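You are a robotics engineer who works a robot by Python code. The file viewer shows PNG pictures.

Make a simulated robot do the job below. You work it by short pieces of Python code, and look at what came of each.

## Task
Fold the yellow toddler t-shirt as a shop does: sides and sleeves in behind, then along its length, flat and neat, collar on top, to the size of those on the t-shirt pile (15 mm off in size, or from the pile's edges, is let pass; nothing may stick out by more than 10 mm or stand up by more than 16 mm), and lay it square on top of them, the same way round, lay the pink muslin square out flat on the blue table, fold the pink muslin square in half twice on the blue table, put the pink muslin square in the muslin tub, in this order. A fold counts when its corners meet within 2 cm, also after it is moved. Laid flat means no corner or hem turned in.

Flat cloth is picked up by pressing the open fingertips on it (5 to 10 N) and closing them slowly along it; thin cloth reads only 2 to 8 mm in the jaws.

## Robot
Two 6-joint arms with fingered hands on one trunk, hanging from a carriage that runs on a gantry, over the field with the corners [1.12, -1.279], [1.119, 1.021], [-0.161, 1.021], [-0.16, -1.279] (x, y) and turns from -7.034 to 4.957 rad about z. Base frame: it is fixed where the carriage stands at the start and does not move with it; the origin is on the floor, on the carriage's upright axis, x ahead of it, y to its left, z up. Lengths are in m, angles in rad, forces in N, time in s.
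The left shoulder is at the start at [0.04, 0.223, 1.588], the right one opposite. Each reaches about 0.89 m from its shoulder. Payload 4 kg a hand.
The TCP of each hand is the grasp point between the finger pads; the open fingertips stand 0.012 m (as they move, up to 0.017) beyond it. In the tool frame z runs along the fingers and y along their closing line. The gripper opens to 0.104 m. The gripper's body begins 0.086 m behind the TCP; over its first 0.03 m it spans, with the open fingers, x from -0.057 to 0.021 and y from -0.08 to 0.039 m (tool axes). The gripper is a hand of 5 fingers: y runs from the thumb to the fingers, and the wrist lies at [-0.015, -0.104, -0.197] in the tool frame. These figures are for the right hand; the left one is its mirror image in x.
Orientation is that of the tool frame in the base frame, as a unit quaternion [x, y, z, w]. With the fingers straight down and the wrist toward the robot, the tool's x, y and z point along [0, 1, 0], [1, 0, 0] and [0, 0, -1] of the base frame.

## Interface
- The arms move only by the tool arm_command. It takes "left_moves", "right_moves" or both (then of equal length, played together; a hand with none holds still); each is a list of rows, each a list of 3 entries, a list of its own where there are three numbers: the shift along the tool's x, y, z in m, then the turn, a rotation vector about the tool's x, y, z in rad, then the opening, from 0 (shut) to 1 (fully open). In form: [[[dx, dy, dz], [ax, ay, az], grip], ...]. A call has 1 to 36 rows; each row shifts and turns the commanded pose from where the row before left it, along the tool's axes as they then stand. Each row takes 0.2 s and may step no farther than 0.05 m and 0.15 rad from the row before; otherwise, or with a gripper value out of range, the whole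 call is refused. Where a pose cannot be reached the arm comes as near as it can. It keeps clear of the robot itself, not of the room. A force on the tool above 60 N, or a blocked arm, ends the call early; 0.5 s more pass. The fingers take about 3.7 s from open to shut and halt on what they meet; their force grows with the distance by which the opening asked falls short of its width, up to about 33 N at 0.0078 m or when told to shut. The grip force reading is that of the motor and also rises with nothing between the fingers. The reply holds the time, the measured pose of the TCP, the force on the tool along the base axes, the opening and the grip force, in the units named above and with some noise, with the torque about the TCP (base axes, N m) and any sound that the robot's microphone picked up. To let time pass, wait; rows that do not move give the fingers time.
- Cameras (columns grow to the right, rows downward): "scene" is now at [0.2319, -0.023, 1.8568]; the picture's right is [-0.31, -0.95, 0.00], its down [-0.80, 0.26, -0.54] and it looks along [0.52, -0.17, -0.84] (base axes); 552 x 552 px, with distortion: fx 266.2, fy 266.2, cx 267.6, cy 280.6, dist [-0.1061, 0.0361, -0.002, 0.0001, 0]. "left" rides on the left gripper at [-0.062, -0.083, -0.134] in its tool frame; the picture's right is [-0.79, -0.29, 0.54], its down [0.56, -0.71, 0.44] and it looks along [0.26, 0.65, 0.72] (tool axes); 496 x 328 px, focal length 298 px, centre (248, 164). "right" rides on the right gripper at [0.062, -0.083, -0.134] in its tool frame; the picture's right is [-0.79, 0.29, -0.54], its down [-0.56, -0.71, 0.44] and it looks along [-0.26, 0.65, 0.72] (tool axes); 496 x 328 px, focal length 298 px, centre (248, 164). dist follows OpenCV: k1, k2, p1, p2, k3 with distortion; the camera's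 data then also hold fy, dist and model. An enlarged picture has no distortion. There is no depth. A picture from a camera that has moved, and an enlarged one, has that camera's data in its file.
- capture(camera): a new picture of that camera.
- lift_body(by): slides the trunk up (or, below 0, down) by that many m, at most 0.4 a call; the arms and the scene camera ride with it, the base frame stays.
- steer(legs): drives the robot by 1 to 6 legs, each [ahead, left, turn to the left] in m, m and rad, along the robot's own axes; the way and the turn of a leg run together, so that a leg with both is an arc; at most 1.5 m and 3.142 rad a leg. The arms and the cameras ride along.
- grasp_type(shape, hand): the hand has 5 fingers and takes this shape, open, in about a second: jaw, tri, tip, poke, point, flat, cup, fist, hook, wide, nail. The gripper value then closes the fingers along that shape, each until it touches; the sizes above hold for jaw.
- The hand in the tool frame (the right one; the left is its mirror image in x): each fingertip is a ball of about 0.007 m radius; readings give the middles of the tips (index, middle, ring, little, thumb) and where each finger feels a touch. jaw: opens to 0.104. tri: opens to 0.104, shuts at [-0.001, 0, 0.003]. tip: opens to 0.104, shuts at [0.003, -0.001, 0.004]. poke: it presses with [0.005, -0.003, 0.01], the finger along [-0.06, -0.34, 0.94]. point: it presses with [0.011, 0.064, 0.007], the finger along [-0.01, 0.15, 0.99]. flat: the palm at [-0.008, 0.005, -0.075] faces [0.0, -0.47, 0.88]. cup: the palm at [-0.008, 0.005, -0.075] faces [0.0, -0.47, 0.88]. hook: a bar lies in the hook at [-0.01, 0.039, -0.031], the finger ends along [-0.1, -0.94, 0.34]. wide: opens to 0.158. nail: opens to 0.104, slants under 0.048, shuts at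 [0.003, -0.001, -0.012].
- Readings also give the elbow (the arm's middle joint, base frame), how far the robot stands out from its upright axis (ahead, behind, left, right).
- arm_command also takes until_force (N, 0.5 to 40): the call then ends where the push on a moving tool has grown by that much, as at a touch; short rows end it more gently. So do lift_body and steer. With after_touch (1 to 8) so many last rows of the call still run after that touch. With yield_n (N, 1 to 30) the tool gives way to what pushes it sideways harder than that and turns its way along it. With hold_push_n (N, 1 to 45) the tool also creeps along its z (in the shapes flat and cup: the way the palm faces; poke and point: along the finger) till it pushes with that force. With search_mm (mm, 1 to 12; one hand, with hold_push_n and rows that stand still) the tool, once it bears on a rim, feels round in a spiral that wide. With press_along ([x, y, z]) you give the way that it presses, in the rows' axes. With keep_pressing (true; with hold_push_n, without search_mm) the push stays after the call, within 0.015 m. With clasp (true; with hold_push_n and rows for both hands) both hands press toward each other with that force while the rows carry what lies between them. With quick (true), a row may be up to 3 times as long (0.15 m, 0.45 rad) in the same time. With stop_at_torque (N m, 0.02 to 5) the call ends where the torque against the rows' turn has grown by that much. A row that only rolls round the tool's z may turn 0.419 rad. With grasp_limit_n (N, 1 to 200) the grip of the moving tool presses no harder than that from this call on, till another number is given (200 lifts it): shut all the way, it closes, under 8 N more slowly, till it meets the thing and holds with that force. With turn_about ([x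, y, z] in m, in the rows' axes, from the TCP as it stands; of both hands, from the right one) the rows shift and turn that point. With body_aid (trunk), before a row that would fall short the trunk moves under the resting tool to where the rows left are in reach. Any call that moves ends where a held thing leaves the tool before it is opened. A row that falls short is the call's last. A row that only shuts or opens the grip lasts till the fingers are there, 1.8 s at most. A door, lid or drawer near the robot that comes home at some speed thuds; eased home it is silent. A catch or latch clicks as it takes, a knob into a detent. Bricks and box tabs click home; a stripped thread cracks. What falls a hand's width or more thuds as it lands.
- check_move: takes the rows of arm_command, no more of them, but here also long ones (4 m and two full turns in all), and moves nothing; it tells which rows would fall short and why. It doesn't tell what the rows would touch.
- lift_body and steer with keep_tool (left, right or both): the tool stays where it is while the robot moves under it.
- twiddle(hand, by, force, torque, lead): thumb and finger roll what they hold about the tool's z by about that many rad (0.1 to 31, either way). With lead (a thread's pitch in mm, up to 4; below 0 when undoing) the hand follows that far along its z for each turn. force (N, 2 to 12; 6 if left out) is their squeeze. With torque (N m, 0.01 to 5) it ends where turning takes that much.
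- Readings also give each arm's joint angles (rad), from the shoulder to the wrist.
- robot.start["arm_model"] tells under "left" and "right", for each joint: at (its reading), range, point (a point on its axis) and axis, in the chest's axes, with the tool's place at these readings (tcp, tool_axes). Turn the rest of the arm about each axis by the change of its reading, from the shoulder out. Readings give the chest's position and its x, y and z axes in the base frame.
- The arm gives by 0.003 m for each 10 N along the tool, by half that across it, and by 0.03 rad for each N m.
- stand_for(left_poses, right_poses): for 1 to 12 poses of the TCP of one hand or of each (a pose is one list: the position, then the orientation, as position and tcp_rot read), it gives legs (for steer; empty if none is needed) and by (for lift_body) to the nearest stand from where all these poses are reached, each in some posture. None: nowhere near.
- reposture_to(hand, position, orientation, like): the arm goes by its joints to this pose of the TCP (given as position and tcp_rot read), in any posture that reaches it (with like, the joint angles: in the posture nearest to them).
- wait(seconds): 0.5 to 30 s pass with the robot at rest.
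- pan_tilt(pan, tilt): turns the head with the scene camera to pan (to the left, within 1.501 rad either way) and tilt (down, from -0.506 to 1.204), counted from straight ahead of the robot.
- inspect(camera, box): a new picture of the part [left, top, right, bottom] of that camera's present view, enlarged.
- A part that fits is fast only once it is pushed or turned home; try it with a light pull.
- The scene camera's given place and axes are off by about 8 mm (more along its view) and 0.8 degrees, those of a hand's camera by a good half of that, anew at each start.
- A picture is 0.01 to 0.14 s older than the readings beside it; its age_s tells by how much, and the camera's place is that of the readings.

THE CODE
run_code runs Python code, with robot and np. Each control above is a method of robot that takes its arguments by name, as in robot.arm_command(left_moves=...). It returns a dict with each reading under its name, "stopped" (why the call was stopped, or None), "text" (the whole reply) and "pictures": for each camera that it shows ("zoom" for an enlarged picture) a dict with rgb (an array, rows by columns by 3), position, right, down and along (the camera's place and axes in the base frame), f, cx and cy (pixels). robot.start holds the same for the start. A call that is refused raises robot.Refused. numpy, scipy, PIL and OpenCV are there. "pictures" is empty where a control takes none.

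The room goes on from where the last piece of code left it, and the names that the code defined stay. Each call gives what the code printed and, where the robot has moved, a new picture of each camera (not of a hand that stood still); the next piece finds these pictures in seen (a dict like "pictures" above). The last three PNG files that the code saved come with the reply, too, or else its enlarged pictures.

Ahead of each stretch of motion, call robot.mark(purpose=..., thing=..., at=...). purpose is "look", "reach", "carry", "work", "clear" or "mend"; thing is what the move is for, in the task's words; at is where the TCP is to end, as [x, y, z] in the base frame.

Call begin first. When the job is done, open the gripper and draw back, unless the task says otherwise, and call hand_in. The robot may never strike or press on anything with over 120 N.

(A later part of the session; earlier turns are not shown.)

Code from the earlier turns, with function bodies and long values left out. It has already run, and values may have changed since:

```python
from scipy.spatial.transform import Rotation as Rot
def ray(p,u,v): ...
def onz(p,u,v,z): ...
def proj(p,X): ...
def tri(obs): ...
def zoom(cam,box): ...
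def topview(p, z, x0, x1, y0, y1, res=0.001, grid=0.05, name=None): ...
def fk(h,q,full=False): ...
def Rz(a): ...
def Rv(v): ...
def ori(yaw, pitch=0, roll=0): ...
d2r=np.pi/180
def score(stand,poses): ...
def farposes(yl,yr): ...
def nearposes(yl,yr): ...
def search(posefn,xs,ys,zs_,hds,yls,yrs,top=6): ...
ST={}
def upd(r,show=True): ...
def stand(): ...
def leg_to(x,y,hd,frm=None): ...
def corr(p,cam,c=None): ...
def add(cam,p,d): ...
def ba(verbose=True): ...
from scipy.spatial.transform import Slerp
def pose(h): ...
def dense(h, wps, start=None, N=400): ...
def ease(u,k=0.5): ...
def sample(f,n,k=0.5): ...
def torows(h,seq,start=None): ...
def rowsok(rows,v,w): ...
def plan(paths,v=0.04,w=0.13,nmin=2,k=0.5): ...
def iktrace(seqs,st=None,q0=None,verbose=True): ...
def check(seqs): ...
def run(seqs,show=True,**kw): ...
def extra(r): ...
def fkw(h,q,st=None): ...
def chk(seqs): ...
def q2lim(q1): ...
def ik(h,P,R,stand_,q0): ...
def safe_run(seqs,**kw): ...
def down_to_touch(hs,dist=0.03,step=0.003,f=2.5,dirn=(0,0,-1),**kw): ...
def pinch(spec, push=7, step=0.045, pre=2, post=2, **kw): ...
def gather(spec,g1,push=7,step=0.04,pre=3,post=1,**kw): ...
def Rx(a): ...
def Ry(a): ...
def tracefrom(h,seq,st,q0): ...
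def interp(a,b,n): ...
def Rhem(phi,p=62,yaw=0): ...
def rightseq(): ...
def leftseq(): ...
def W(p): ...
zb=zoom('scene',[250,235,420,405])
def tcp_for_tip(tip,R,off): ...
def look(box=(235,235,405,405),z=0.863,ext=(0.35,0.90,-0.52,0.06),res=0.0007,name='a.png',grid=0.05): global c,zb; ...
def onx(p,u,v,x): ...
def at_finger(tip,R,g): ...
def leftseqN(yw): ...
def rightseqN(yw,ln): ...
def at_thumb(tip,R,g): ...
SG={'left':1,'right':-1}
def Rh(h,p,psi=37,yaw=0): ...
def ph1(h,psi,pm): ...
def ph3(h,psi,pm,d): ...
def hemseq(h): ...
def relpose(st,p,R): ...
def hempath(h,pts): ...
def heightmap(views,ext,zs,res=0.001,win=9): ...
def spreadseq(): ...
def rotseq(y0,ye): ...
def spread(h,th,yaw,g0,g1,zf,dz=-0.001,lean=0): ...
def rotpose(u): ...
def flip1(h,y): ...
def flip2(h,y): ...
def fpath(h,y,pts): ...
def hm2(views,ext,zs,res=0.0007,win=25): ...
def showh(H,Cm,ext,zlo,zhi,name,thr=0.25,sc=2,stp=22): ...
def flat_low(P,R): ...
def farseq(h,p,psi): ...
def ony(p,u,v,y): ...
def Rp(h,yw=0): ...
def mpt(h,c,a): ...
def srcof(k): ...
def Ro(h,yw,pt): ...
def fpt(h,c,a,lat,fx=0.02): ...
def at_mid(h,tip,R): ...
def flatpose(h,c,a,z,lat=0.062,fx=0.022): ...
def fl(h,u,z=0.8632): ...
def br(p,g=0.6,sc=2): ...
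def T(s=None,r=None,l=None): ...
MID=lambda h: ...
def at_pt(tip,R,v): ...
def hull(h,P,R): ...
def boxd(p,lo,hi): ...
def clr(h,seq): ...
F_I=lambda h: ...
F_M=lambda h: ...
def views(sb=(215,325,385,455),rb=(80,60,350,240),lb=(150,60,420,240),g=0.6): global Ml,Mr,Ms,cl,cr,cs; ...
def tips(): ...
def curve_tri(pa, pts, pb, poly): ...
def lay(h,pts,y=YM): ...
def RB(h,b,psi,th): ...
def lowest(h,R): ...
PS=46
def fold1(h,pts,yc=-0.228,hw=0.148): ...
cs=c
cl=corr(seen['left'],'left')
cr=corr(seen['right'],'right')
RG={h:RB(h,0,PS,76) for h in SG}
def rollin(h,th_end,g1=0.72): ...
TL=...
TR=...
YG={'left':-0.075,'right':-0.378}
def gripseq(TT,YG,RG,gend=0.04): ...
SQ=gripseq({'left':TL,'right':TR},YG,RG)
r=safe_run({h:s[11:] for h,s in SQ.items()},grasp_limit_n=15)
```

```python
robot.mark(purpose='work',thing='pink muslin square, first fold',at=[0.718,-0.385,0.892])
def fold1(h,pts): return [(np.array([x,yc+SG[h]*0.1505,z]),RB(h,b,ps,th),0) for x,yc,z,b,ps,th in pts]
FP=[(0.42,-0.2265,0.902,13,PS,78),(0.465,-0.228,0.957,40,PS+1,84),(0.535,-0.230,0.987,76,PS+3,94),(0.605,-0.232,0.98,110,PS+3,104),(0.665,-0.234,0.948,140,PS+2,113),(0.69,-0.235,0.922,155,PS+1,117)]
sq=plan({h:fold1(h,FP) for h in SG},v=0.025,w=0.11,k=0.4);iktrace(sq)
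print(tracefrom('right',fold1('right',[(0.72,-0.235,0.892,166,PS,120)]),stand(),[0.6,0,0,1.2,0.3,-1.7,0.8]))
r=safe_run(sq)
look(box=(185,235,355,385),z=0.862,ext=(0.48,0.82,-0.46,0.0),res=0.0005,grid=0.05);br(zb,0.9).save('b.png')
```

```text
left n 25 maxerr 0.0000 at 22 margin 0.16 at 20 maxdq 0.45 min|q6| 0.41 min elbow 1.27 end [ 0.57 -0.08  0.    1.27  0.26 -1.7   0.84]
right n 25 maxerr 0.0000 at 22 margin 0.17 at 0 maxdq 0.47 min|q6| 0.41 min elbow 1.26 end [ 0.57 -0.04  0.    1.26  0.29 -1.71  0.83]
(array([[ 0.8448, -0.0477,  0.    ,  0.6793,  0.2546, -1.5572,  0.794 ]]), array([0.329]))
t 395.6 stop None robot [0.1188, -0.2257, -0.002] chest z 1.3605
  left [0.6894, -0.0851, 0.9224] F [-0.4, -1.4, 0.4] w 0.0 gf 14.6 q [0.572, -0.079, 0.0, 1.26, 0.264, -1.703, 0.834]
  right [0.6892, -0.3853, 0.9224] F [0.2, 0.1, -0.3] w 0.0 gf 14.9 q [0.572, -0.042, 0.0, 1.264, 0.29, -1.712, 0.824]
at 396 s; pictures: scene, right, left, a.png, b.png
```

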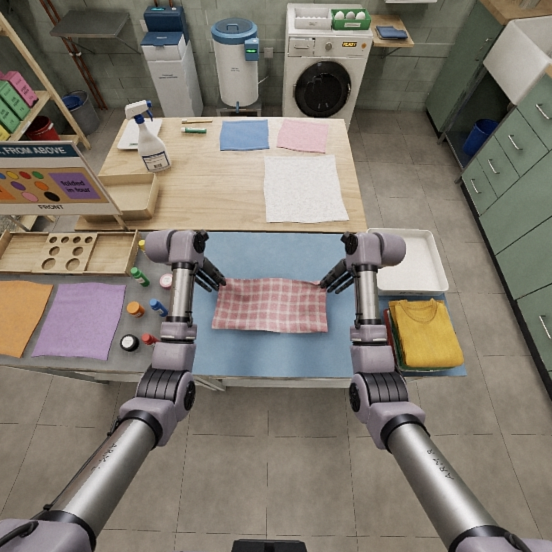

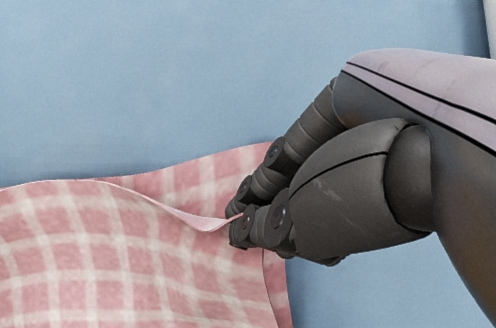

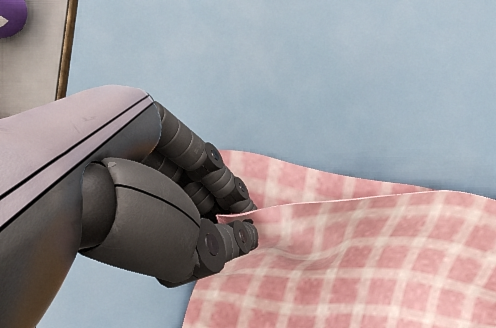

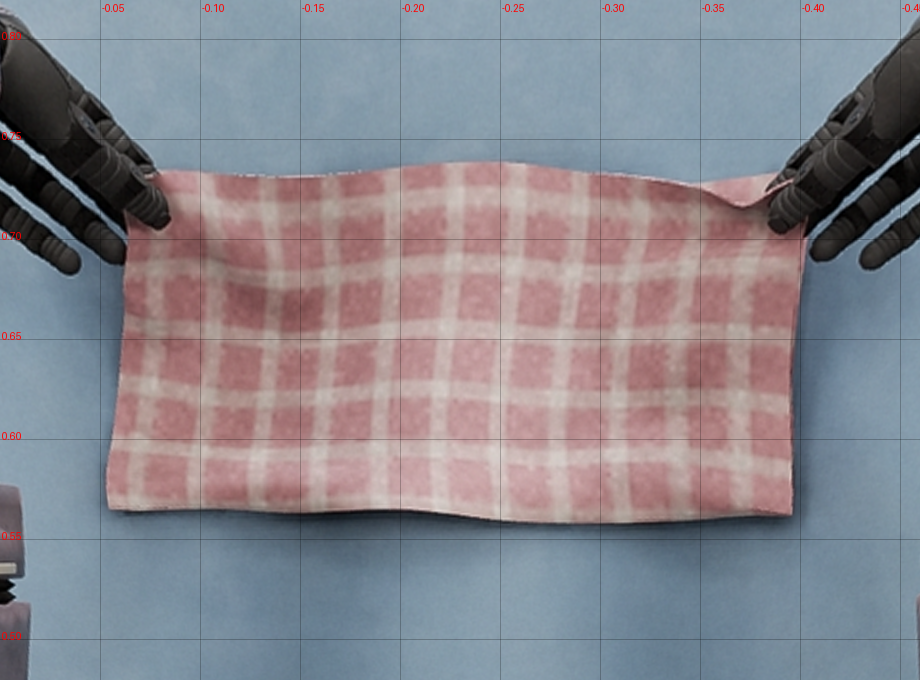

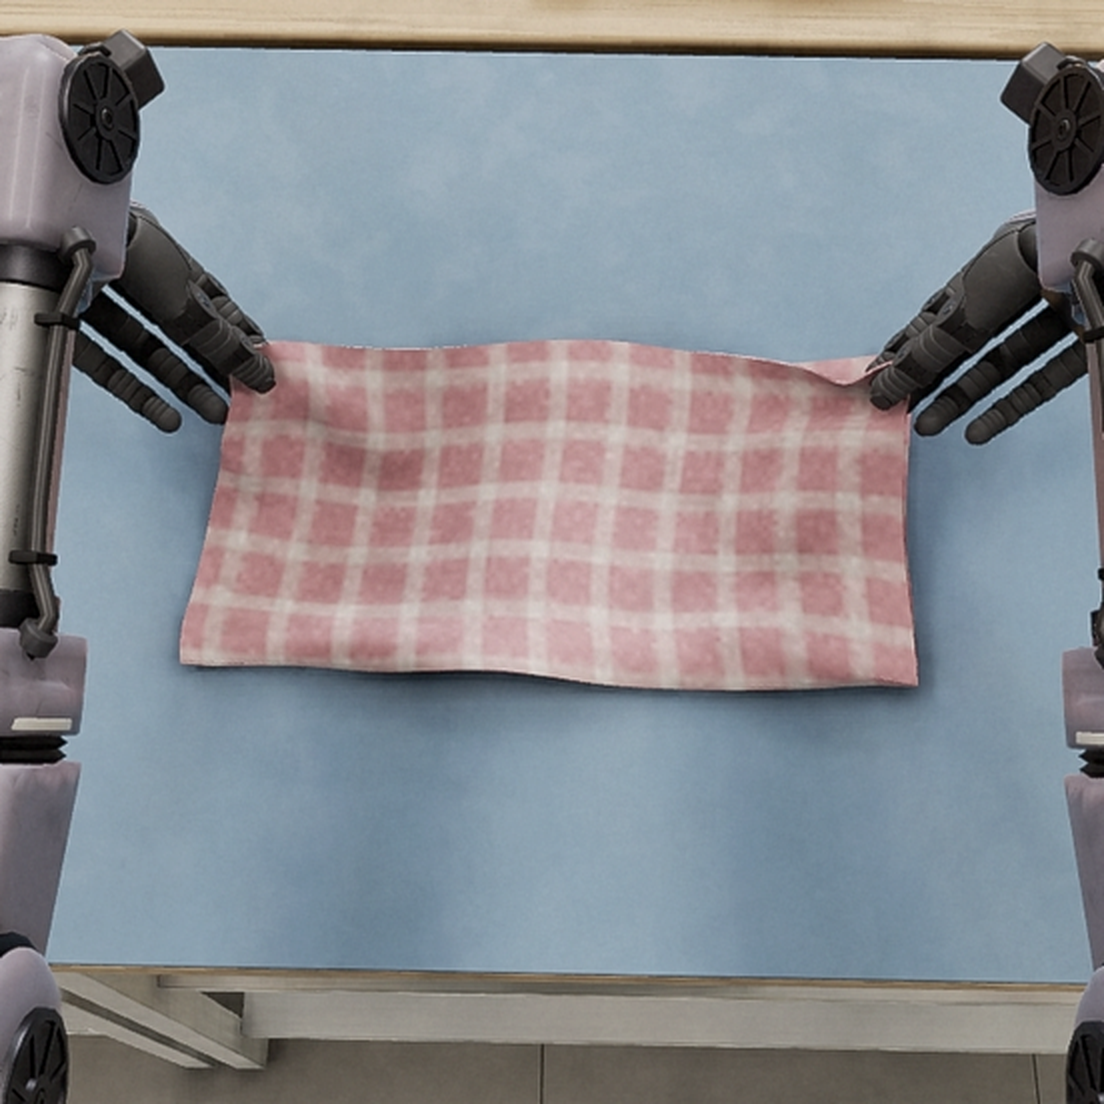

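```python
XE={'left':0.713,'right':0.715}
sq=plan({h:fold1(h,[(XE[h]-0.008,-0.235,0.904,161,PS,119),(XE[h],-0.235,0.891,166,PS,120)]) for h in SG},v=0.01,w=0.06,k=0.4);iktrace(sq)
r=safe_run(sq);extra(r);tips()
look(box=(185,235,355,385),z=0.862,ext=(0.48,0.82,-0.46,0.0),res=0.0005,grid=0.05)
cl=corr(seen['left'],'left');cr=corr(seen['right'],'right')
```

```text
left n 5 maxerr 0.0000 at 0 margin 0.22 at 0 maxdq 0.12 min|q6| 1.59 min elbow 0.77 end [ 0.8  -0.08  0.    0.77  0.23 -1.59  0.83]
right n 5 maxerr 0.0000 at 0 margin 0.25 at 0 maxdq 0.13 min|q6| 1.58 min elbow 0.73 end [ 0.81 -0.05  0.    0.73  0.25 -1.58  0.8 ]
t 397.5 stop None robot [0.1188, -0.2257, -0.002] chest z 1.3605
  left [0.7128, -0.0849, 0.8905] F [-0.5, -0.9, 0.3] w 0.0 gf 15.3 q [0.798, -0.079, 0.0, 0.761, 0.229, -1.581, 0.82]
  right [0.7156, -0.3856, 0.8912] F [0.2, 0.2, -0.7] w 0.0 gf 15.4 q [0.81, -0.045, 0.0, 0.742, 0.257, -1.58, 0.801]
   | left_fingertips: [[-0.0063, 0.0076, 0.0034], [0.0105, 0.0019, 0.0039], [0.0271, -0.0005, -0.0006], [0.0438, 0.001, -0.0121], [-0.0013, -0.0037, 0.0018]]
   | right_fingertips: [[0.006, 0.0041, 0.0051], [-0.0102, 0.0027, 0.006], [-0.0256, 0.0005, 0.0008], [-0.043, 0.0014, -0.0128], [-0.001, -0.0034, 0.0032]]
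   | left joints allow a turn about the tool's z of: [1.047, -0.175]
   | right joints allow a turn about the tool's z of: [0.175, -1.047]
left [[0.7198, -0.0887, 0.8837], [0.7048, -0.0793, 0.8847], [0.694, -0.0658, 0.8865], [0.6885, -0.0465, 0.8897], [0.7108, -0.0883, 0.8924]]
right [[0.7197, -0.3797, 0.886], [0.7072, -0.3899, 0.8835], [0.6976, -0.403, 0.8857], [0.6922, -0.4239, 0.8905], [0.7116, -0.3831, 0.8916]]
at 398 s; pictures: scene, right, left, a.png
```

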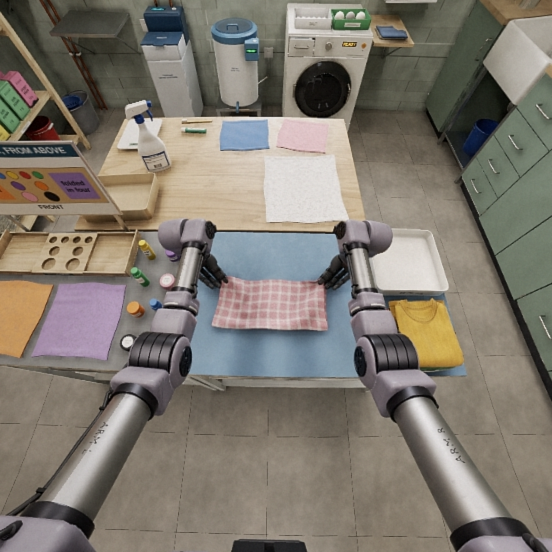

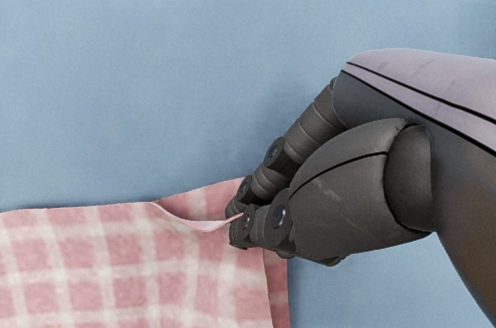

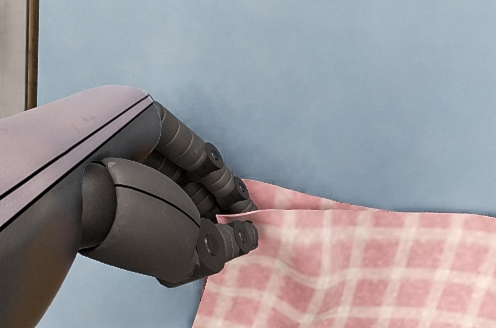

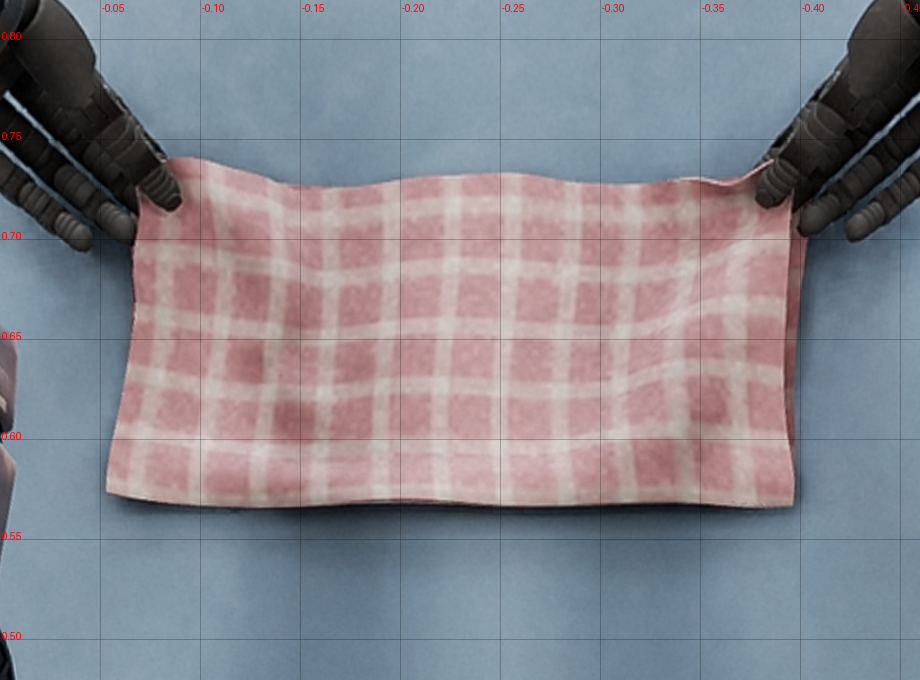

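```python
sq={}
for h in SG:
    P,R=pose(h);s=SG[h];e=np.array([0.0,0.001,0]) if h=='left' else np.array([0.001,-0.009,0])
    sq[h]=[(P+e*0.5+[0,0,-0.001],R,0),(P+e+[0,0,-0.002],R,0)]
safe_run(sq,show=False)
robot.mark(purpose='clear',thing='pink muslin square, folded once',at=[0.72,-0.44,0.93])
sq={}
for h in SG:
    P,R=pose(h);s=SG[h];tip=P+R@[0,0.007,0.004]
    D=[(0,0,0,.07,0),(0,0,0,.13,0),(0,0,0,.19,0),(0.001,0.002,0,.24,0),(0.004,0.008,0,.28,0),(0.009,0.017,0,.3,-1),(0.014,0.028,0.001,.3,-2),(0.018,0.038,0.003,.3,-4),(0.02,0.047,0.009,.32,-7),(0.02,0.053,0.02,.36,-11),(0.018,0.056,0.036,.4,-16)]
    sq[h]=[(at_finger(tip+[a,s*b,c_],Ry(db*d2r)@R,g),Ry(db*d2r)@R,g) for a,b,c_,g,db in D]
iktrace(sq);r=safe_run(sq)
look(box=(185,235,355,385),z=0.862,ext=(0.48,0.82,-0.46,0.0),res=0.0005,grid=0.05)
```

```text
left n 11 maxerr 0.0000 at 8 margin 0.27 at 2 maxdq 0.17 min|q6| 1.58 min elbow 0.75 end [ 0.57  0.01  0.    1.31  0.29 -1.63  0.78]
right n 11 maxerr 0.0000 at 6 margin 0.32 at 2 maxdq 0.18 min|q6| 1.57 min elbow 0.72 end [ 0.59  0.06  0.    1.27  0.35 -1.62  0.76]
t 401.4 stop None robot [0.1188, -0.2257, -0.002] chest z 1.3605
  left [0.7135, -0.035, 0.9355] F [-0.6, -1.0, 0.2] w 0.0407 gf 0.1 q [0.581, 0.007, 0.0, 1.29, 0.29, -1.634, 0.775]
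  right [0.7173, -0.4429, 0.9371] F [0.0, -0.1, -0.3] w 0.0407 gf 0.0 q [0.593, 0.065, 0.0, 1.271, 0.349, -1.628, 0.759]
at 401 s; pictures: scene, right, left, a.png
```

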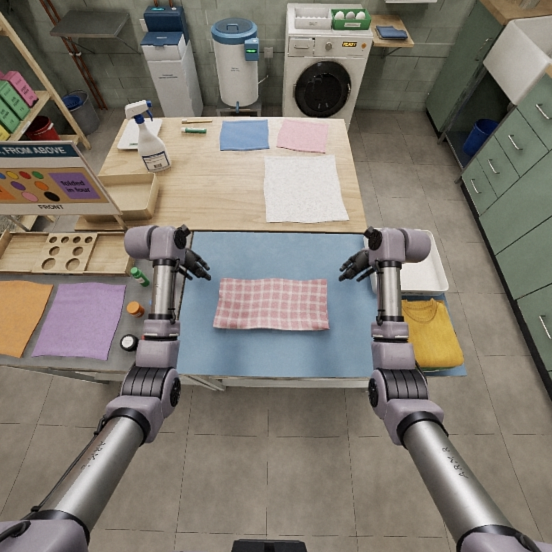

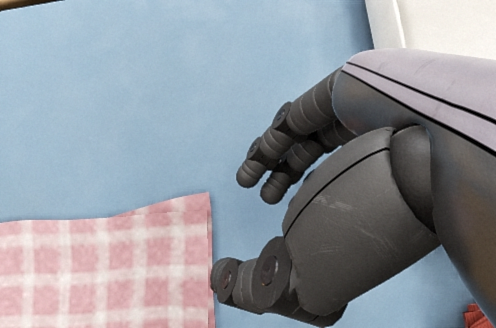

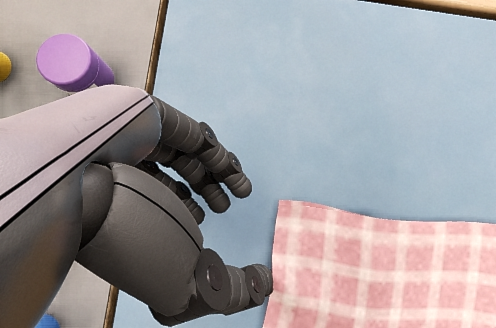

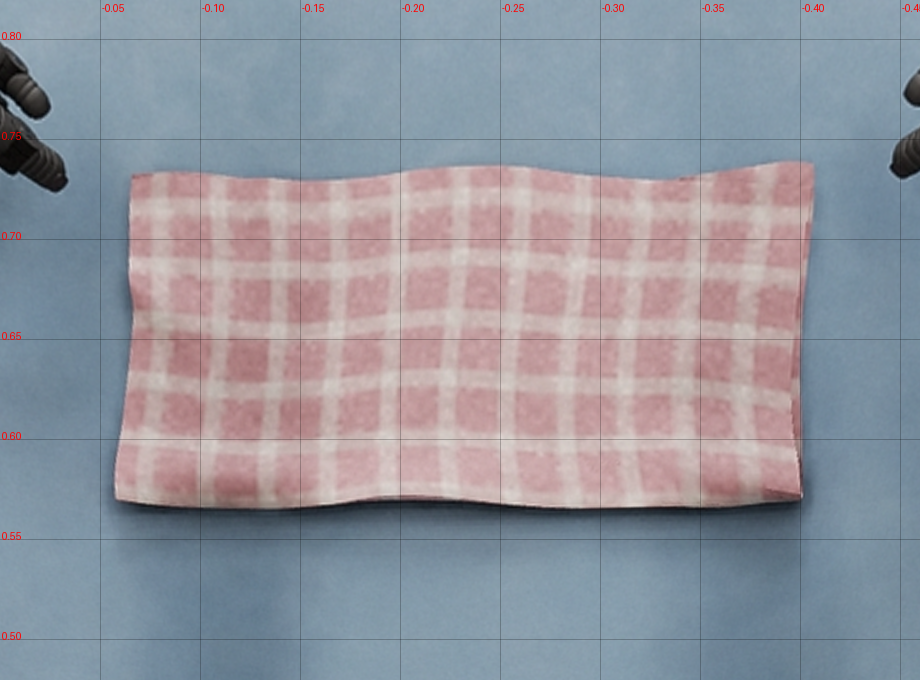

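```python
C0=np.array([0.650,-0.233,0]);C1=np.array([0.628,-0.315,0]);C2=np.array([0.560,-0.32,0])
def rp(u,z=0.873): 
    R=ori((89.5-90*u)*d2r);return (C0+(C1-C0)*u+R@[0.003,0,0]+[0,0,z],R,1.0)
for yr in (-0.135,-0.12,-0.105):
  for xr in (0.12,0.16):
    Q,M=tracefrom('right',[rp(u) for u in np.linspace(0,1,7)]+[(C2+[0,0,0.873],rp(1)[1],1)],(xr,yr,0,1.36),[0.3,0,0,1.4,0.7,-1.5,-1.2]);print(xr,yr,M.round(2))
print(Q.round(2))
```

```text
0.12 -0.135 [ 0.1   0.08  0.06  0.03 -0.01 -0.05 -0.09 -0.13]
0.16 -0.135 [ 0.04  0.04  0.03  0.   -0.04 -0.09 -0.13 -0.18]
0.12 -0.12 [ 0.13  0.12  0.1   0.07  0.04 -0.01 -0.05 -0.08]
0.16 -0.12 [ 0.08  0.08  0.07  0.05  0.01 -0.04 -0.08 -0.12]
0.12 -0.105 [ 0.16  0.15  0.14  0.12  0.08  0.04 -0.   -0.02]
0.16 -0.105 [ 0.12  0.12  0.12  0.1   0.06  0.02 -0.03 -0.05]
[[ 0.35 -0.1   0.    1.51  0.57 -1.79 -1.38]
 [ 0.26 -0.08  0.    1.64  0.54 -1.67 -1.17]
 [ 0.17 -0.08  0.    1.74  0.47 -1.55 -0.96]
 [ 0.1  -0.1   0.    1.81  0.35 -1.44 -0.75]
 [ 0.04 -0.13  0.    1.86  0.19 -1.34 -0.54]
 [-0.   -0.18  0.    1.87  0.01 -1.25 -0.31]
 [-0.03 -0.23  0.    1.86 -0.2  -1.18 -0.06]
 [-0.22 -0.25  0.    2.05 -0.18 -1.17 -0.11]]
at 401 s; pictures: none, as the robot has not moved
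```

```python
def rp(u,z=0.873,y0=119.5): 
    R=ori((y0-90*u)*d2r);return (C0+(C1-C0)*u+[0,0,z],R,1.0)
for y0 in (115,125):
 for yr in (-0.15,-0.13,-0.11):
  for xr in (0.12,):
    Q,M=tracefrom('right',[rp(u,y0=y0) for u in np.linspace(0,1,7)]+[(C2+[0,0,0.873],rp(1,y0=y0)[1],1)],(xr,yr,0,1.36),[0.3,0,0,1.4,0.7,-1.5,-1.2]);print(y0,xr,yr,M.round(2))
print(Q.round(2))
st=stand();PL,RL=pose('left');PR,RR=pose('right')
gl=relpose(st,[0.36,0.19,1.0],RB('left',42,52,82));gr=relpose(st,[0.53,-0.115,0.955],ori(112*d2r))
sq=plan({'left':[(PL+[-0.03,0.0,0.05],RB('left',125,48,108),0.5),(np.array([0.58,-0.035,1.01]),RB('left',82,52,95),0.65),(*gl,0.8)],'right':[(PR+[-0.01,0.01,0.025],Slerp([0,1],Rot.from_matrix([RR,gr[1]]))(0.15).as_matrix(),0.55),(*gr,1.0)]},v=0.035,w=0.14,k=0.3)
iktrace(sq);print(chk(sq))
print([round(float(min((p+R@np.array(t))[2] for t in ([0,-0.007-0.052*g,0.003],[-0.05,0.007+0.05*g,-0.015],[0,0.007+0.052*g,0.004]))),3) for p,R,g in sq['right']])
```

```text
115 0.12 -0.15 [ 0.13  0.12  0.11  0.1   0.08  0.05  0.01 -0.02]
115 0.12 -0.13 [0.15 0.16 0.15 0.15 0.13 0.11 0.07 0.06]
115 0.12 -0.11 [0.14 0.2  0.2  0.2  0.19 0.17 0.13 0.13]
125 0.12 -0.15 [0.14 0.14 0.13 0.12 0.11 0.09 0.06 0.04]
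125 0.12 -0.13 [0.12 0.15 0.17 0.17 0.17 0.15 0.12 0.12]
125 0.12 -0.11 [0.1  0.14 0.22 0.21 0.22 0.21 0.18 0.2 ]
[[ 0.72 -0.13  0.    0.88  0.48 -1.91 -1.99]
 [ 0.6  -0.08  0.    1.11  0.57 -1.87 -1.74]
 [ 0.49 -0.04  0.    1.29  0.62 -1.79 -1.5 ]
 [ 0.39 -0.01  0.    1.44  0.63 -1.68 -1.27]
 [ 0.3   0.01  0.    1.57  0.59 -1.56 -1.05]
 [ 0.22  0.01  0.    1.67  0.49 -1.45 -0.82]
 [ 0.15 -0.01  0.    1.74  0.35 -1.35 -0.6 ]
 [-0.05  0.    0.    1.96  0.36 -1.38 -0.58]]
left n 22 maxerr 0.0000 at 15 margin 0.25 at 21 maxdq 0.37 min|q6| 0.31 min elbow 1.29 end [-0.53  0.84  0.    2.11  2.62 -0.39 -1.38]
right n 22 maxerr 0.0153 at 21 margin 0.00 at 19 maxdq 0.12 min|q6| 1.63 min elbow 1.27 end [ 0.64 -0.13  0.    1.27  0.59 -2.01 -1.61]
['right hand would fall short: row 21, 22 (row 21: joint 5 at its end (1 is at the shoulder); short by 0.005 m and 0.07 rad; another posture of the arm reaches the last pose; with body_aid the robot looks for a place from which the rows are in reach)']
[0.92, 0.927, 0.933, 0.936, 0.936, 0.937, 0.938, 0.94, 0.942, 0.945, 0.947, 0.95, 0.954, 0.954, 0.955, 0.955, 0.955, 0.955, 0.954, 0.953, 0.952, 0.951]
at 401 s; pictures: scene
```

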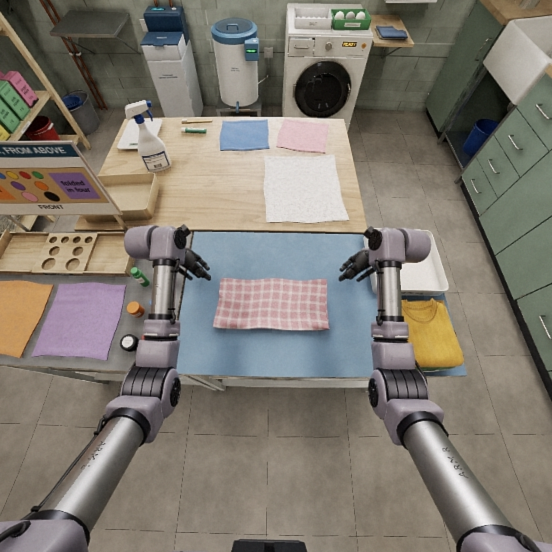

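```python
gl=relpose(st,[0.315,0.155,0.99],RB('left',38,52,80));gr=relpose(st,[0.535,-0.125,0.935],ori(100*d2r))
sq=plan({'left':[(PL+[-0.03,0.0,0.05],RB('left',125,48,108),0.5),(np.array([0.57,-0.04,1.01]),RB('left',82,52,95),0.65),(*gl,0.8)],'right':[(PR+[-0.01,0.01,0.02],Slerp([0,1],Rot.from_matrix([RR,gr[1]]))(0.15).as_matrix(),0.55),(*gr,1.0)]},v=0.035,w=0.14,k=0.3)
iktrace(sq)
robot.mark(purpose='reach',thing='pink muslin square, folded once',at=[0.65,-0.233,0.875])
r=safe_run(sq)
r=upd(robot.steer(legs=[leg_to(0.12,-0.135,0)]));assert r['stopped'] is None
def rp(u,z=0.873,y0=119.5): 
    R=ori((y0-90*u)*d2r);return (C0+(C1-C0)*u+[0,0,z],R,1.0)
sq=plan({'right':[rp(0,0.905),rp(0,0.888)]},v=0.02,w=0.1);iktrace(sq);r=safe_run(sq,show=False)
r=down_to_touch(['right'],0.02,step=0.002,f=3.5);tips()
look(box=(215,235,385,385),z=0.862,ext=(0.48,0.82,-0.46,0.0),res=0.0005,grid=0.05)
```

```text
left n 20 maxerr 0.0000 at 13 margin 0.22 at 15 maxdq 0.38 min|q6| 0.33 min elbow 1.29 end [-0.64  0.73  0.    2.18  2.53 -0.42 -1.48]
right n 20 maxerr 0.0000 at 19 margin 0.07 at 19 maxdq 0.13 min|q6| 1.63 min elbow 1.27 end [ 0.58 -0.1   0.    1.34  0.6  -1.94 -1.47]
t 406.0 stop None robot [0.1188, -0.2257, -0.002] chest z 1.3605
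  left [0.4344, -0.0731, 0.9903] F [-0.2, -1.2, 0.4] w 0.083 gf 0.0 q [-0.635, 0.716, 0.0, 2.189, 2.498, -0.414, -1.452]
  right [0.6538, -0.3511, 0.9346] F [0.0, 0.5, -0.1] w 0.1021 gf 0.0 q [0.583, -0.105, 0.0, 1.339, 0.597, -1.939, -1.463]
t 407.4 stop None robot [0.1206, -0.1368, 0.001] chest z 1.3605
  left [0.4352, 0.0189, 0.9904] F [-0.3, -1.1, 0.4] w 0.083 gf 0.1 q [-0.634, 0.714, 0.0, 2.187, 2.494, -0.415, -1.447]
  right [0.6553, -0.259, 0.9345] F [-0.2, 0.4, 0.1] w 0.1021 gf 0.0 q [0.585, -0.103, 0.0, 1.337, 0.599, -1.937, -1.461]
right n 6 maxerr 0.0000 at 1 margin 0.03 at 2 maxdq 0.09 min|q6| 1.91 min elbow 1.00 end [ 0.68 -0.17  0.    1.    0.49 -1.91 -1.84]
t 411.7 stop stopped in row 10 (right hand): the force on the tool changed by as much as was asked; the commanded pose now lies on the row's line, as far along as the tool got robot [0.1206, -0.1364, 0.001] chest z 1.3605
  left [0.4353, 0.0187, 0.9903] F [-0.5, -1.3, 0.2] w 0.083 gf 0.1 q [-0.634, 0.714, 0.0, 2.187, 2.494, -0.415, -1.447]
  right [0.6502, -0.2334, 0.8719] F [-0.6, -0.1, 1.3] w 0.1033 gf 0.0 q [0.693, -0.164, 0.0, 0.925, 0.485, -1.859, -1.873]
left [[0.4637, 0.0034, 1.0275], [0.4769, 0.0156, 1.0183], [0.4881, 0.0304, 1.01], [0.4946, 0.0564, 1.0032], [0.4032, 0.0229, 0.9538]]
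right [[0.6118, -0.1879, 0.8692], [0.6304, -0.1765, 0.8678], [0.6482, -0.1666, 0.871], [0.6727, -0.1621, 0.8871], [0.6792, -0.2844, 0.8702]]
at 412 s; pictures: scene, right, left, a.png
```

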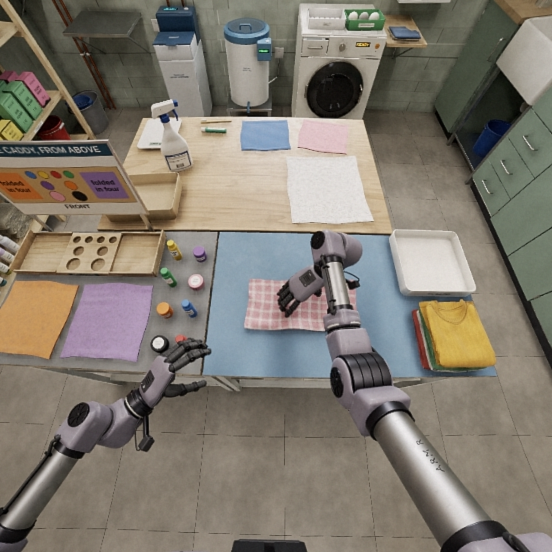

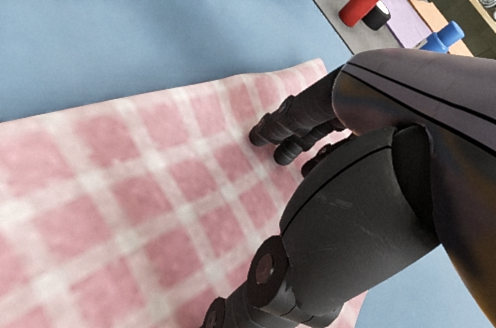

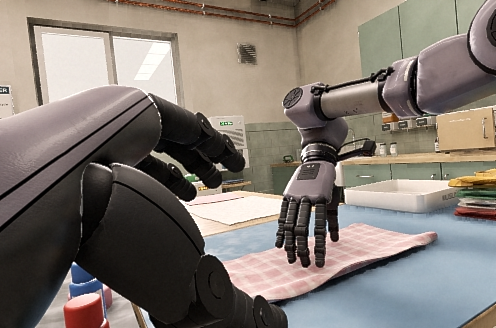

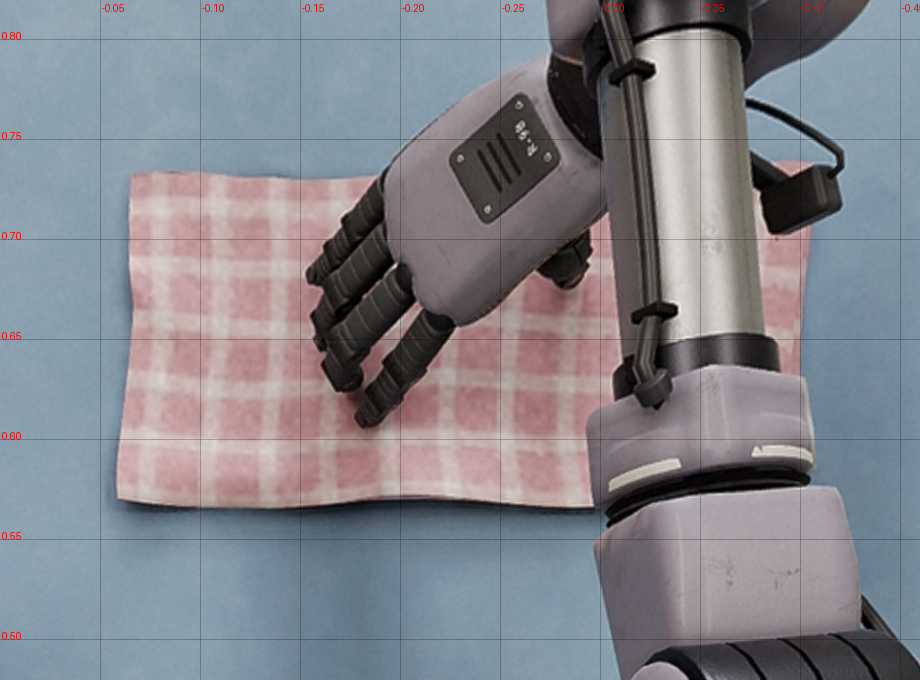

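```python
robot.mark(purpose='work',thing='pink muslin square, turned a quarter round to the table edge',at=[0.56,-0.32,0.871])
def rp(u,z=0.871,y0=119.5): 
    R=ori((y0-90*u)*d2r,0.9*d2r);return (C0+(C1-C0)*u+[0,0,z],R,1.0)
sq={'right':[rp(0),rp(0)]+[rp(0.36*ease(i/10,0.4)) for i in range(1,11)]}
r=safe_run(sq,hold_push_n=5);extra(r);tips()
look(box=(215,225,385,385),z=0.862,ext=(0.45,0.85,-0.49,-0.03),res=0.0005,grid=0.05)
```

```text
t 414.6 stop None robot [0.1206, -0.1364, 0.001] chest z 1.3605
  left [0.4355, 0.0189, 0.9904] F [-0.5, -1.3, 0.3] w 0.083 gf 0.1 q [-0.634, 0.714, 0.0, 2.187, 2.494, -0.415, -1.447]
  right [0.643, -0.2616, 0.8711] F [-0.4, 0.5, 4.9] w 0.0934 gf 0.0 q [0.443, -0.08, 0.0, 1.356, 0.593, -1.703, -1.379]
   | left_fingertips: [[-0.0099, 0.0481, 0.0035], [0.0103, 0.0491, 0.0036], [0.0304, 0.0489, 0.0005], [0.0537, 0.045, -0.0138], [0.0004, -0.0487, 0.0034]]
   | right_fingertips: [[0.0111, 0.0585, 0.0028], [-0.0107, 0.0593, 0.0041], [-0.0311, 0.0592, 0.0009], [-0.054, 0.0524, -0.0175], [0.0013, -0.0563, 0.0006]]
   | right joints allow a turn about the tool's z of: [0.698, -1.222]
left [[0.4639, 0.0036, 1.0276], [0.4771, 0.0159, 1.0185], [0.4883, 0.0308, 1.0101], [0.4947, 0.0567, 1.0033], [0.4034, 0.023, 0.9539]]
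right [[0.6347, -0.2026, 0.8694], [0.6566, -0.2028, 0.8683], [0.6769, -0.204, 0.8716], [0.6993, -0.2122, 0.8899], [0.639, -0.3177, 0.8694]]
at 415 s; pictures: scene, right, a.png
```

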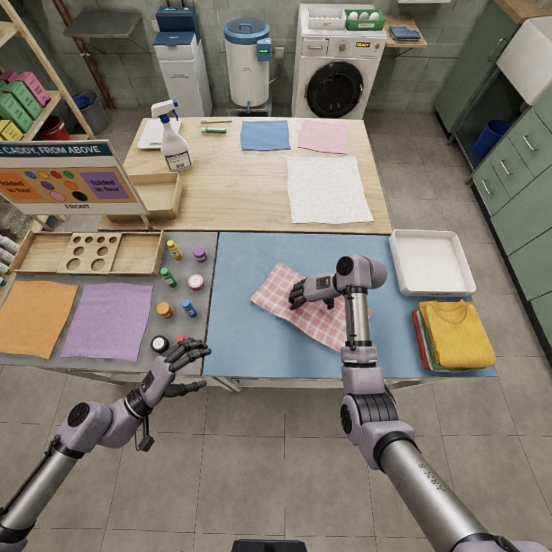

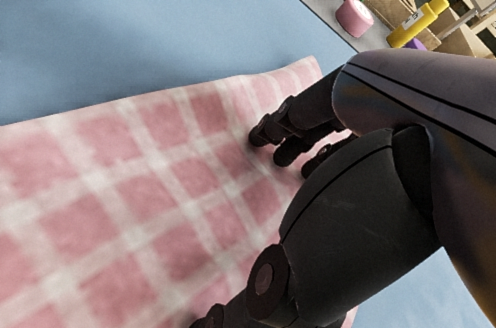

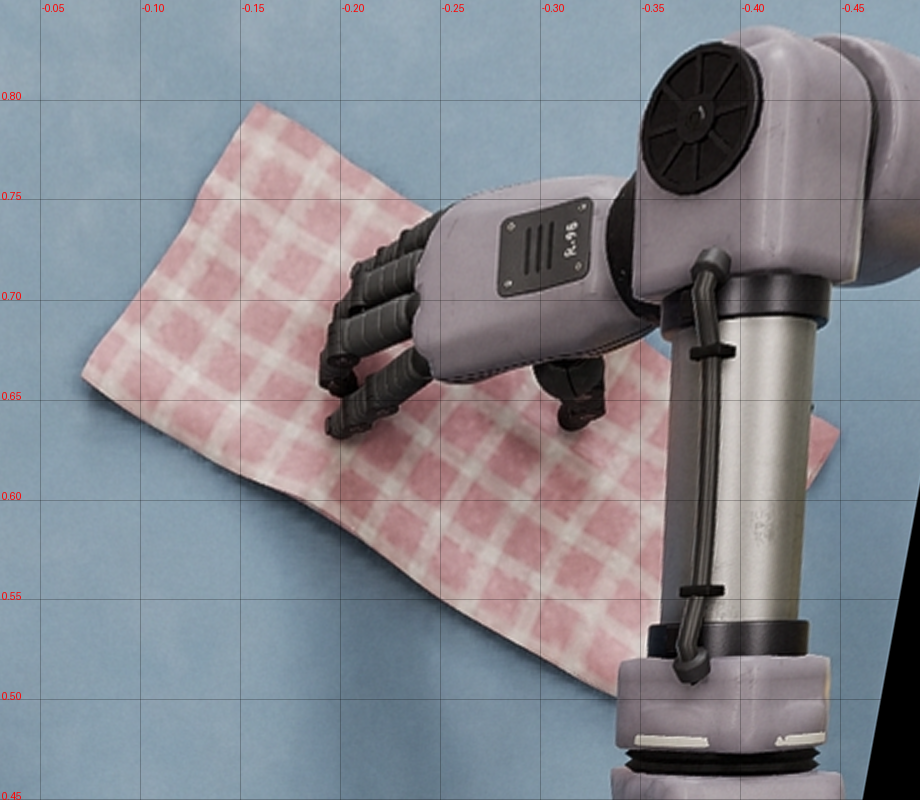

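```python
sq={'right':[rp(0.36+0.64*ease(i/16,0.3),z=0.8711) for i in range(1,17)]}
pe,Re,_=sq['right'][-1];sq['right']=[(p+np.array([-0.012,0,0])*max(0,(i-9)/6),R,g) for i,(p,R,g) in enumerate(sq['right'])]
r=safe_run(sq,hold_push_n=5);tips()
look(box=(255,235,395,395),z=0.862,ext=(0.38,0.84,-0.52,-0.12),res=0.0005,grid=0.05)
```

```text
t 421.0 stop None robot [0.1206, -0.1364, 0.001] chest z 1.3605
  left [0.4356, 0.0189, 0.9905] F [-0.4, -1.2, 0.3] w 0.083 gf 0.0 q [-0.634, 0.716, 0.0, 2.187, 2.494, -0.415, -1.447]
  right [0.6166, -0.3159, 0.8717] F [0.1, 0.9, 3.8] w 0.0941 gf 0.0 q [0.091, -0.112, 0.0, 1.785, 0.216, -1.297, -0.531]
left [[0.464, 0.0036, 1.0277], [0.4772, 0.0159, 1.0186], [0.4884, 0.0308, 1.0102], [0.4948, 0.0567, 1.0034], [0.4035, 0.023, 0.954]]
right [[0.6621, -0.2774, 0.87], [0.6735, -0.296, 0.8687], [0.6834, -0.3138, 0.8719], [0.69, -0.3369, 0.8908], [0.5689, -0.3432, 0.8692]]
at 422 s; pictures: scene, right, a.png
```

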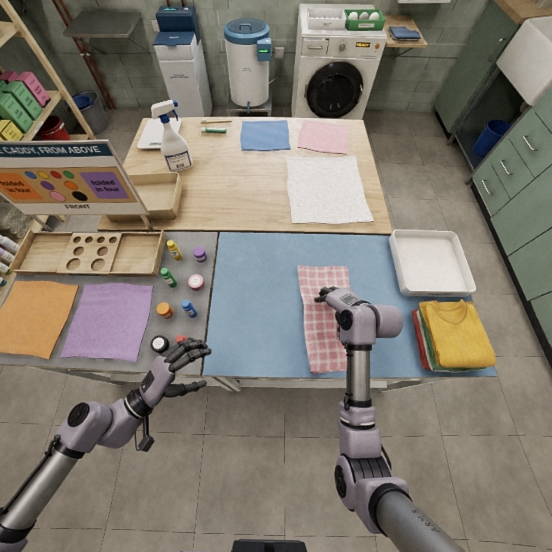

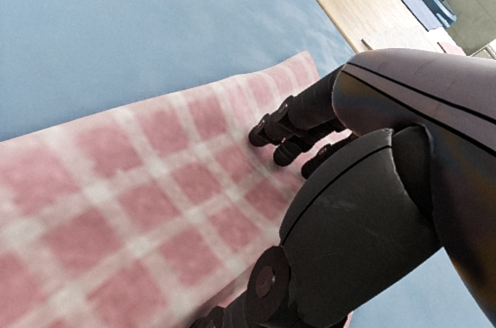

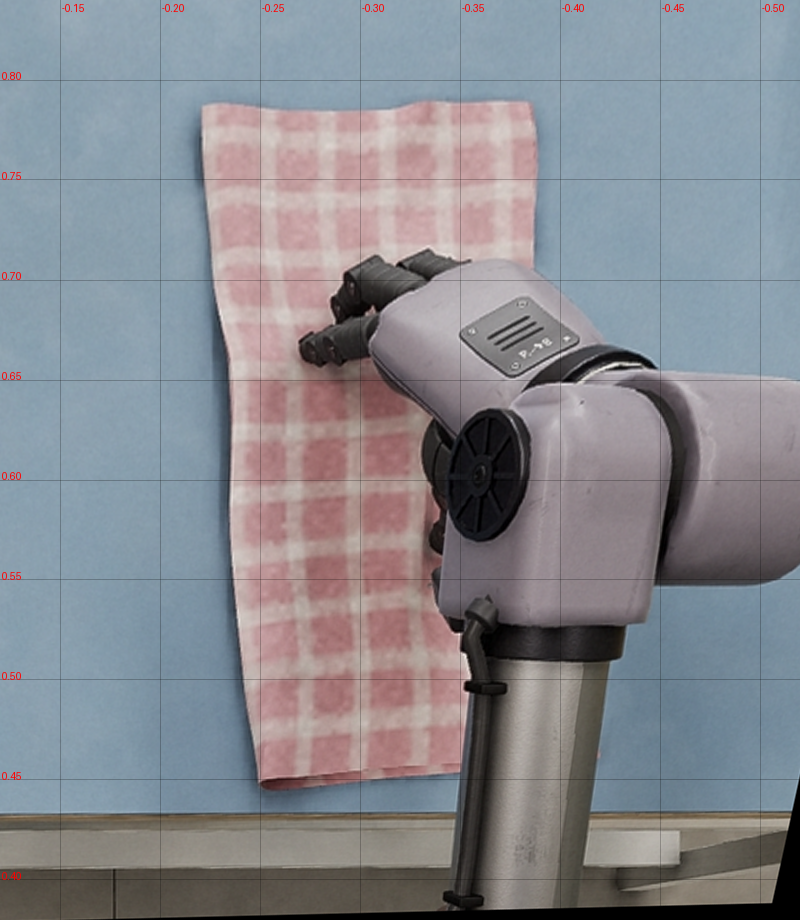

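```python
P,R=pose('right')
us=[0.05,0.15,0.3,0.46,0.62,0.77,0.9,0.97,1]
sq={'right':[(P+np.array([-0.065,-0.006,0])*u,Rz(-4.8*d2r*min(1,u*1.6))@R,1.0) for u in us]}
iktrace(sq);r=safe_run(sq,hold_push_n=5);tips()
look(box=(255,245,395,405),z=0.862,ext=(0.36,0.80,-0.52,-0.12),res=0.0005,grid=0.05)
Ml=zoom('left',[250,200,496,328]);br(Ml,0.9).save('b.png')
```

```text
right n 9 maxerr 0.0000 at 8 margin 0.04 at 8 maxdq 0.03 min|q6| 1.29 min elbow 1.78 end [-0.11 -0.16  0.    1.99  0.15 -1.29 -0.49]
t 426.1 stop None robot [0.1206, -0.1364, 0.001] chest z 1.3605
  left [0.4358, 0.0187, 0.9905] F [-0.5, -1.4, 0.3] w 0.083 gf 0.0 q [-0.634, 0.714, 0.0, 2.187, 2.494, -0.415, -1.447]
  right [0.5522, -0.3222, 0.8714] F [1.3, 0.2, 6.0] w 0.0932 gf 0.1 q [-0.105, -0.154, 0.0, 1.99, 0.141, -1.286, -0.489]
left [[0.4642, 0.0034, 1.0277], [0.4774, 0.0157, 1.0186], [0.4886, 0.0306, 1.0102], [0.495, 0.0565, 1.0034], [0.4037, 0.0228, 0.954]]
right [[0.6008, -0.2878, 0.8696], [0.6119, -0.3067, 0.8684], [0.619, -0.3258, 0.8717], [0.6235, -0.3493, 0.8907], [0.5015, -0.3437, 0.8689]]
at 427 s; pictures: scene, right, a.png, b.png
```

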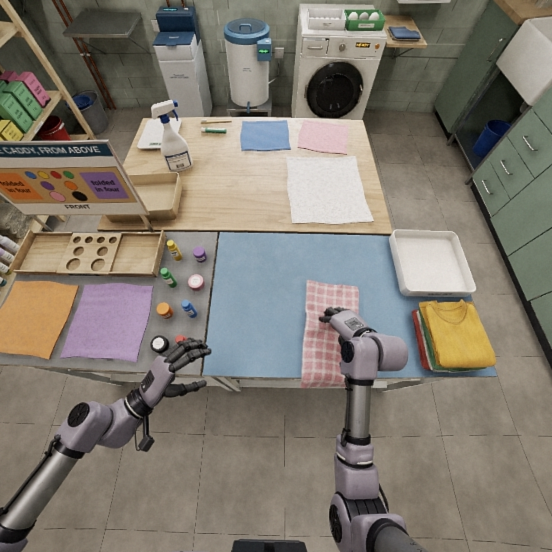

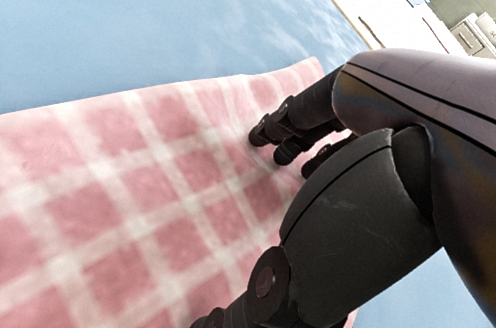

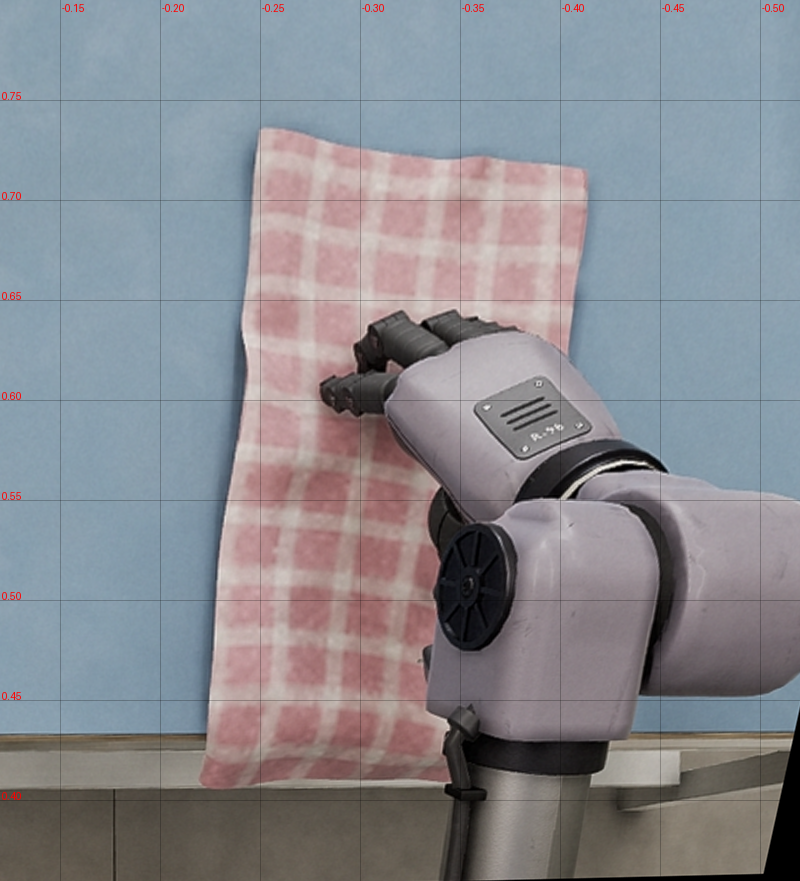

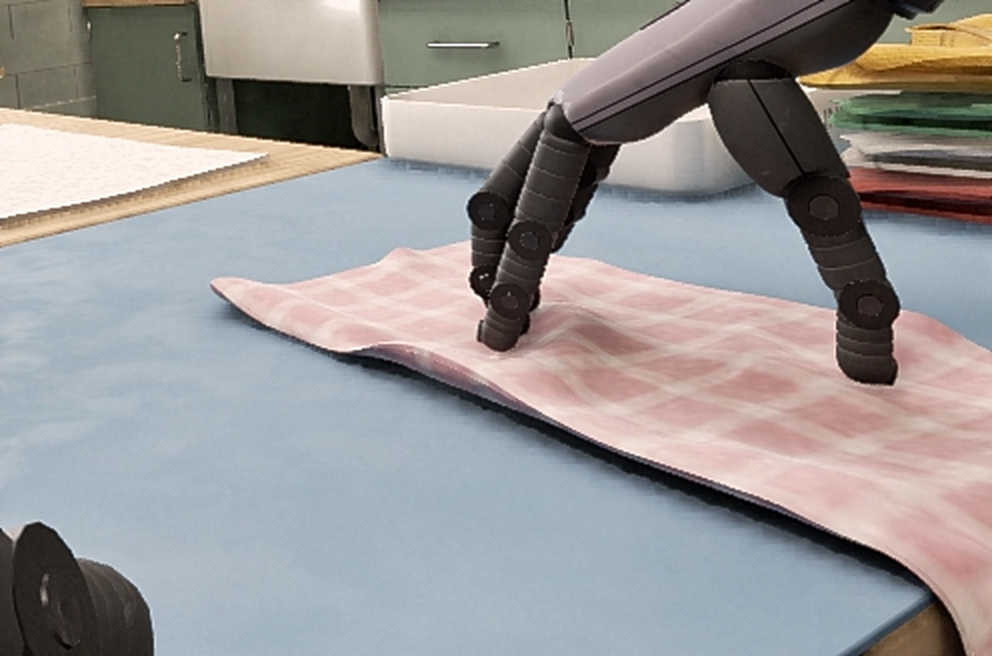

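```python
P,R=pose('right')
r=safe_run({'right':[(P+np.array([-0.002,0,0])*u,Rz(2.8*d2r*u)@R,1.0) for u in (0.3,0.7,1)]},show=False)
st=stand();PR,RR=pose('right');PL,RL=pose('left')
robot.mark(purpose='reach',thing='near end of the folded pink muslin square',at=[0.41,-0.378,0.868])
gr=relpose(st,[0.235,-0.135,0.935],RB('right',14,52,72));gl=relpose(st,[0.235,0.135,0.935],RB('left',14,52,72))
sq=plan({'right':[(PR+[0,0,0.03],RR,1.0),(PR+[-0.06,0.0,0.085],ori(38*d2r,18*d2r),0.95),(np.array([0.41,-0.29,0.965]),RB('right',25,50,68),0.85),(*gr,0.8)],'left':[(PL+[-0.05,-0.01,-0.015],RB('left',25,52,76),0.8),(*gl,0.8)]},v=0.03,w=0.13,k=0.3)
iktrace(sq);print(chk(sq))
print([(p+R@[0,-0.007-0.052*g,0.003])[[0,2]].round(3).tolist() for p,R,g in sq['right']])
```

```text
right n 14 maxerr 0.0000 at 0 margin 0.04 at 0 maxdq 0.50 min|q6| 0.39 min elbow 1.95 end [-0.74  0.52  0.    1.95  2.64 -0.86 -2.11]
left n 14 maxerr 0.0000 at 0 margin 0.13 at 6 maxdq 0.11 min|q6| 0.41 min elbow 1.95 end [-0.74  0.52  0.    1.95  2.64 -0.86 -2.11]
['every row is in reach']
[[0.498, 0.887], [0.497, 0.904], [0.486, 0.919], [0.466, 0.932], [0.449, 0.936], [0.436, 0.934], [0.425, 0.933], [0.414, 0.931], [0.404, 0.929], [0.393, 0.927], [0.38, 0.925], [0.366, 0.917], [0.351, 0.904], [0.337, 0.891]]
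at 431 s; pictures: scene
```

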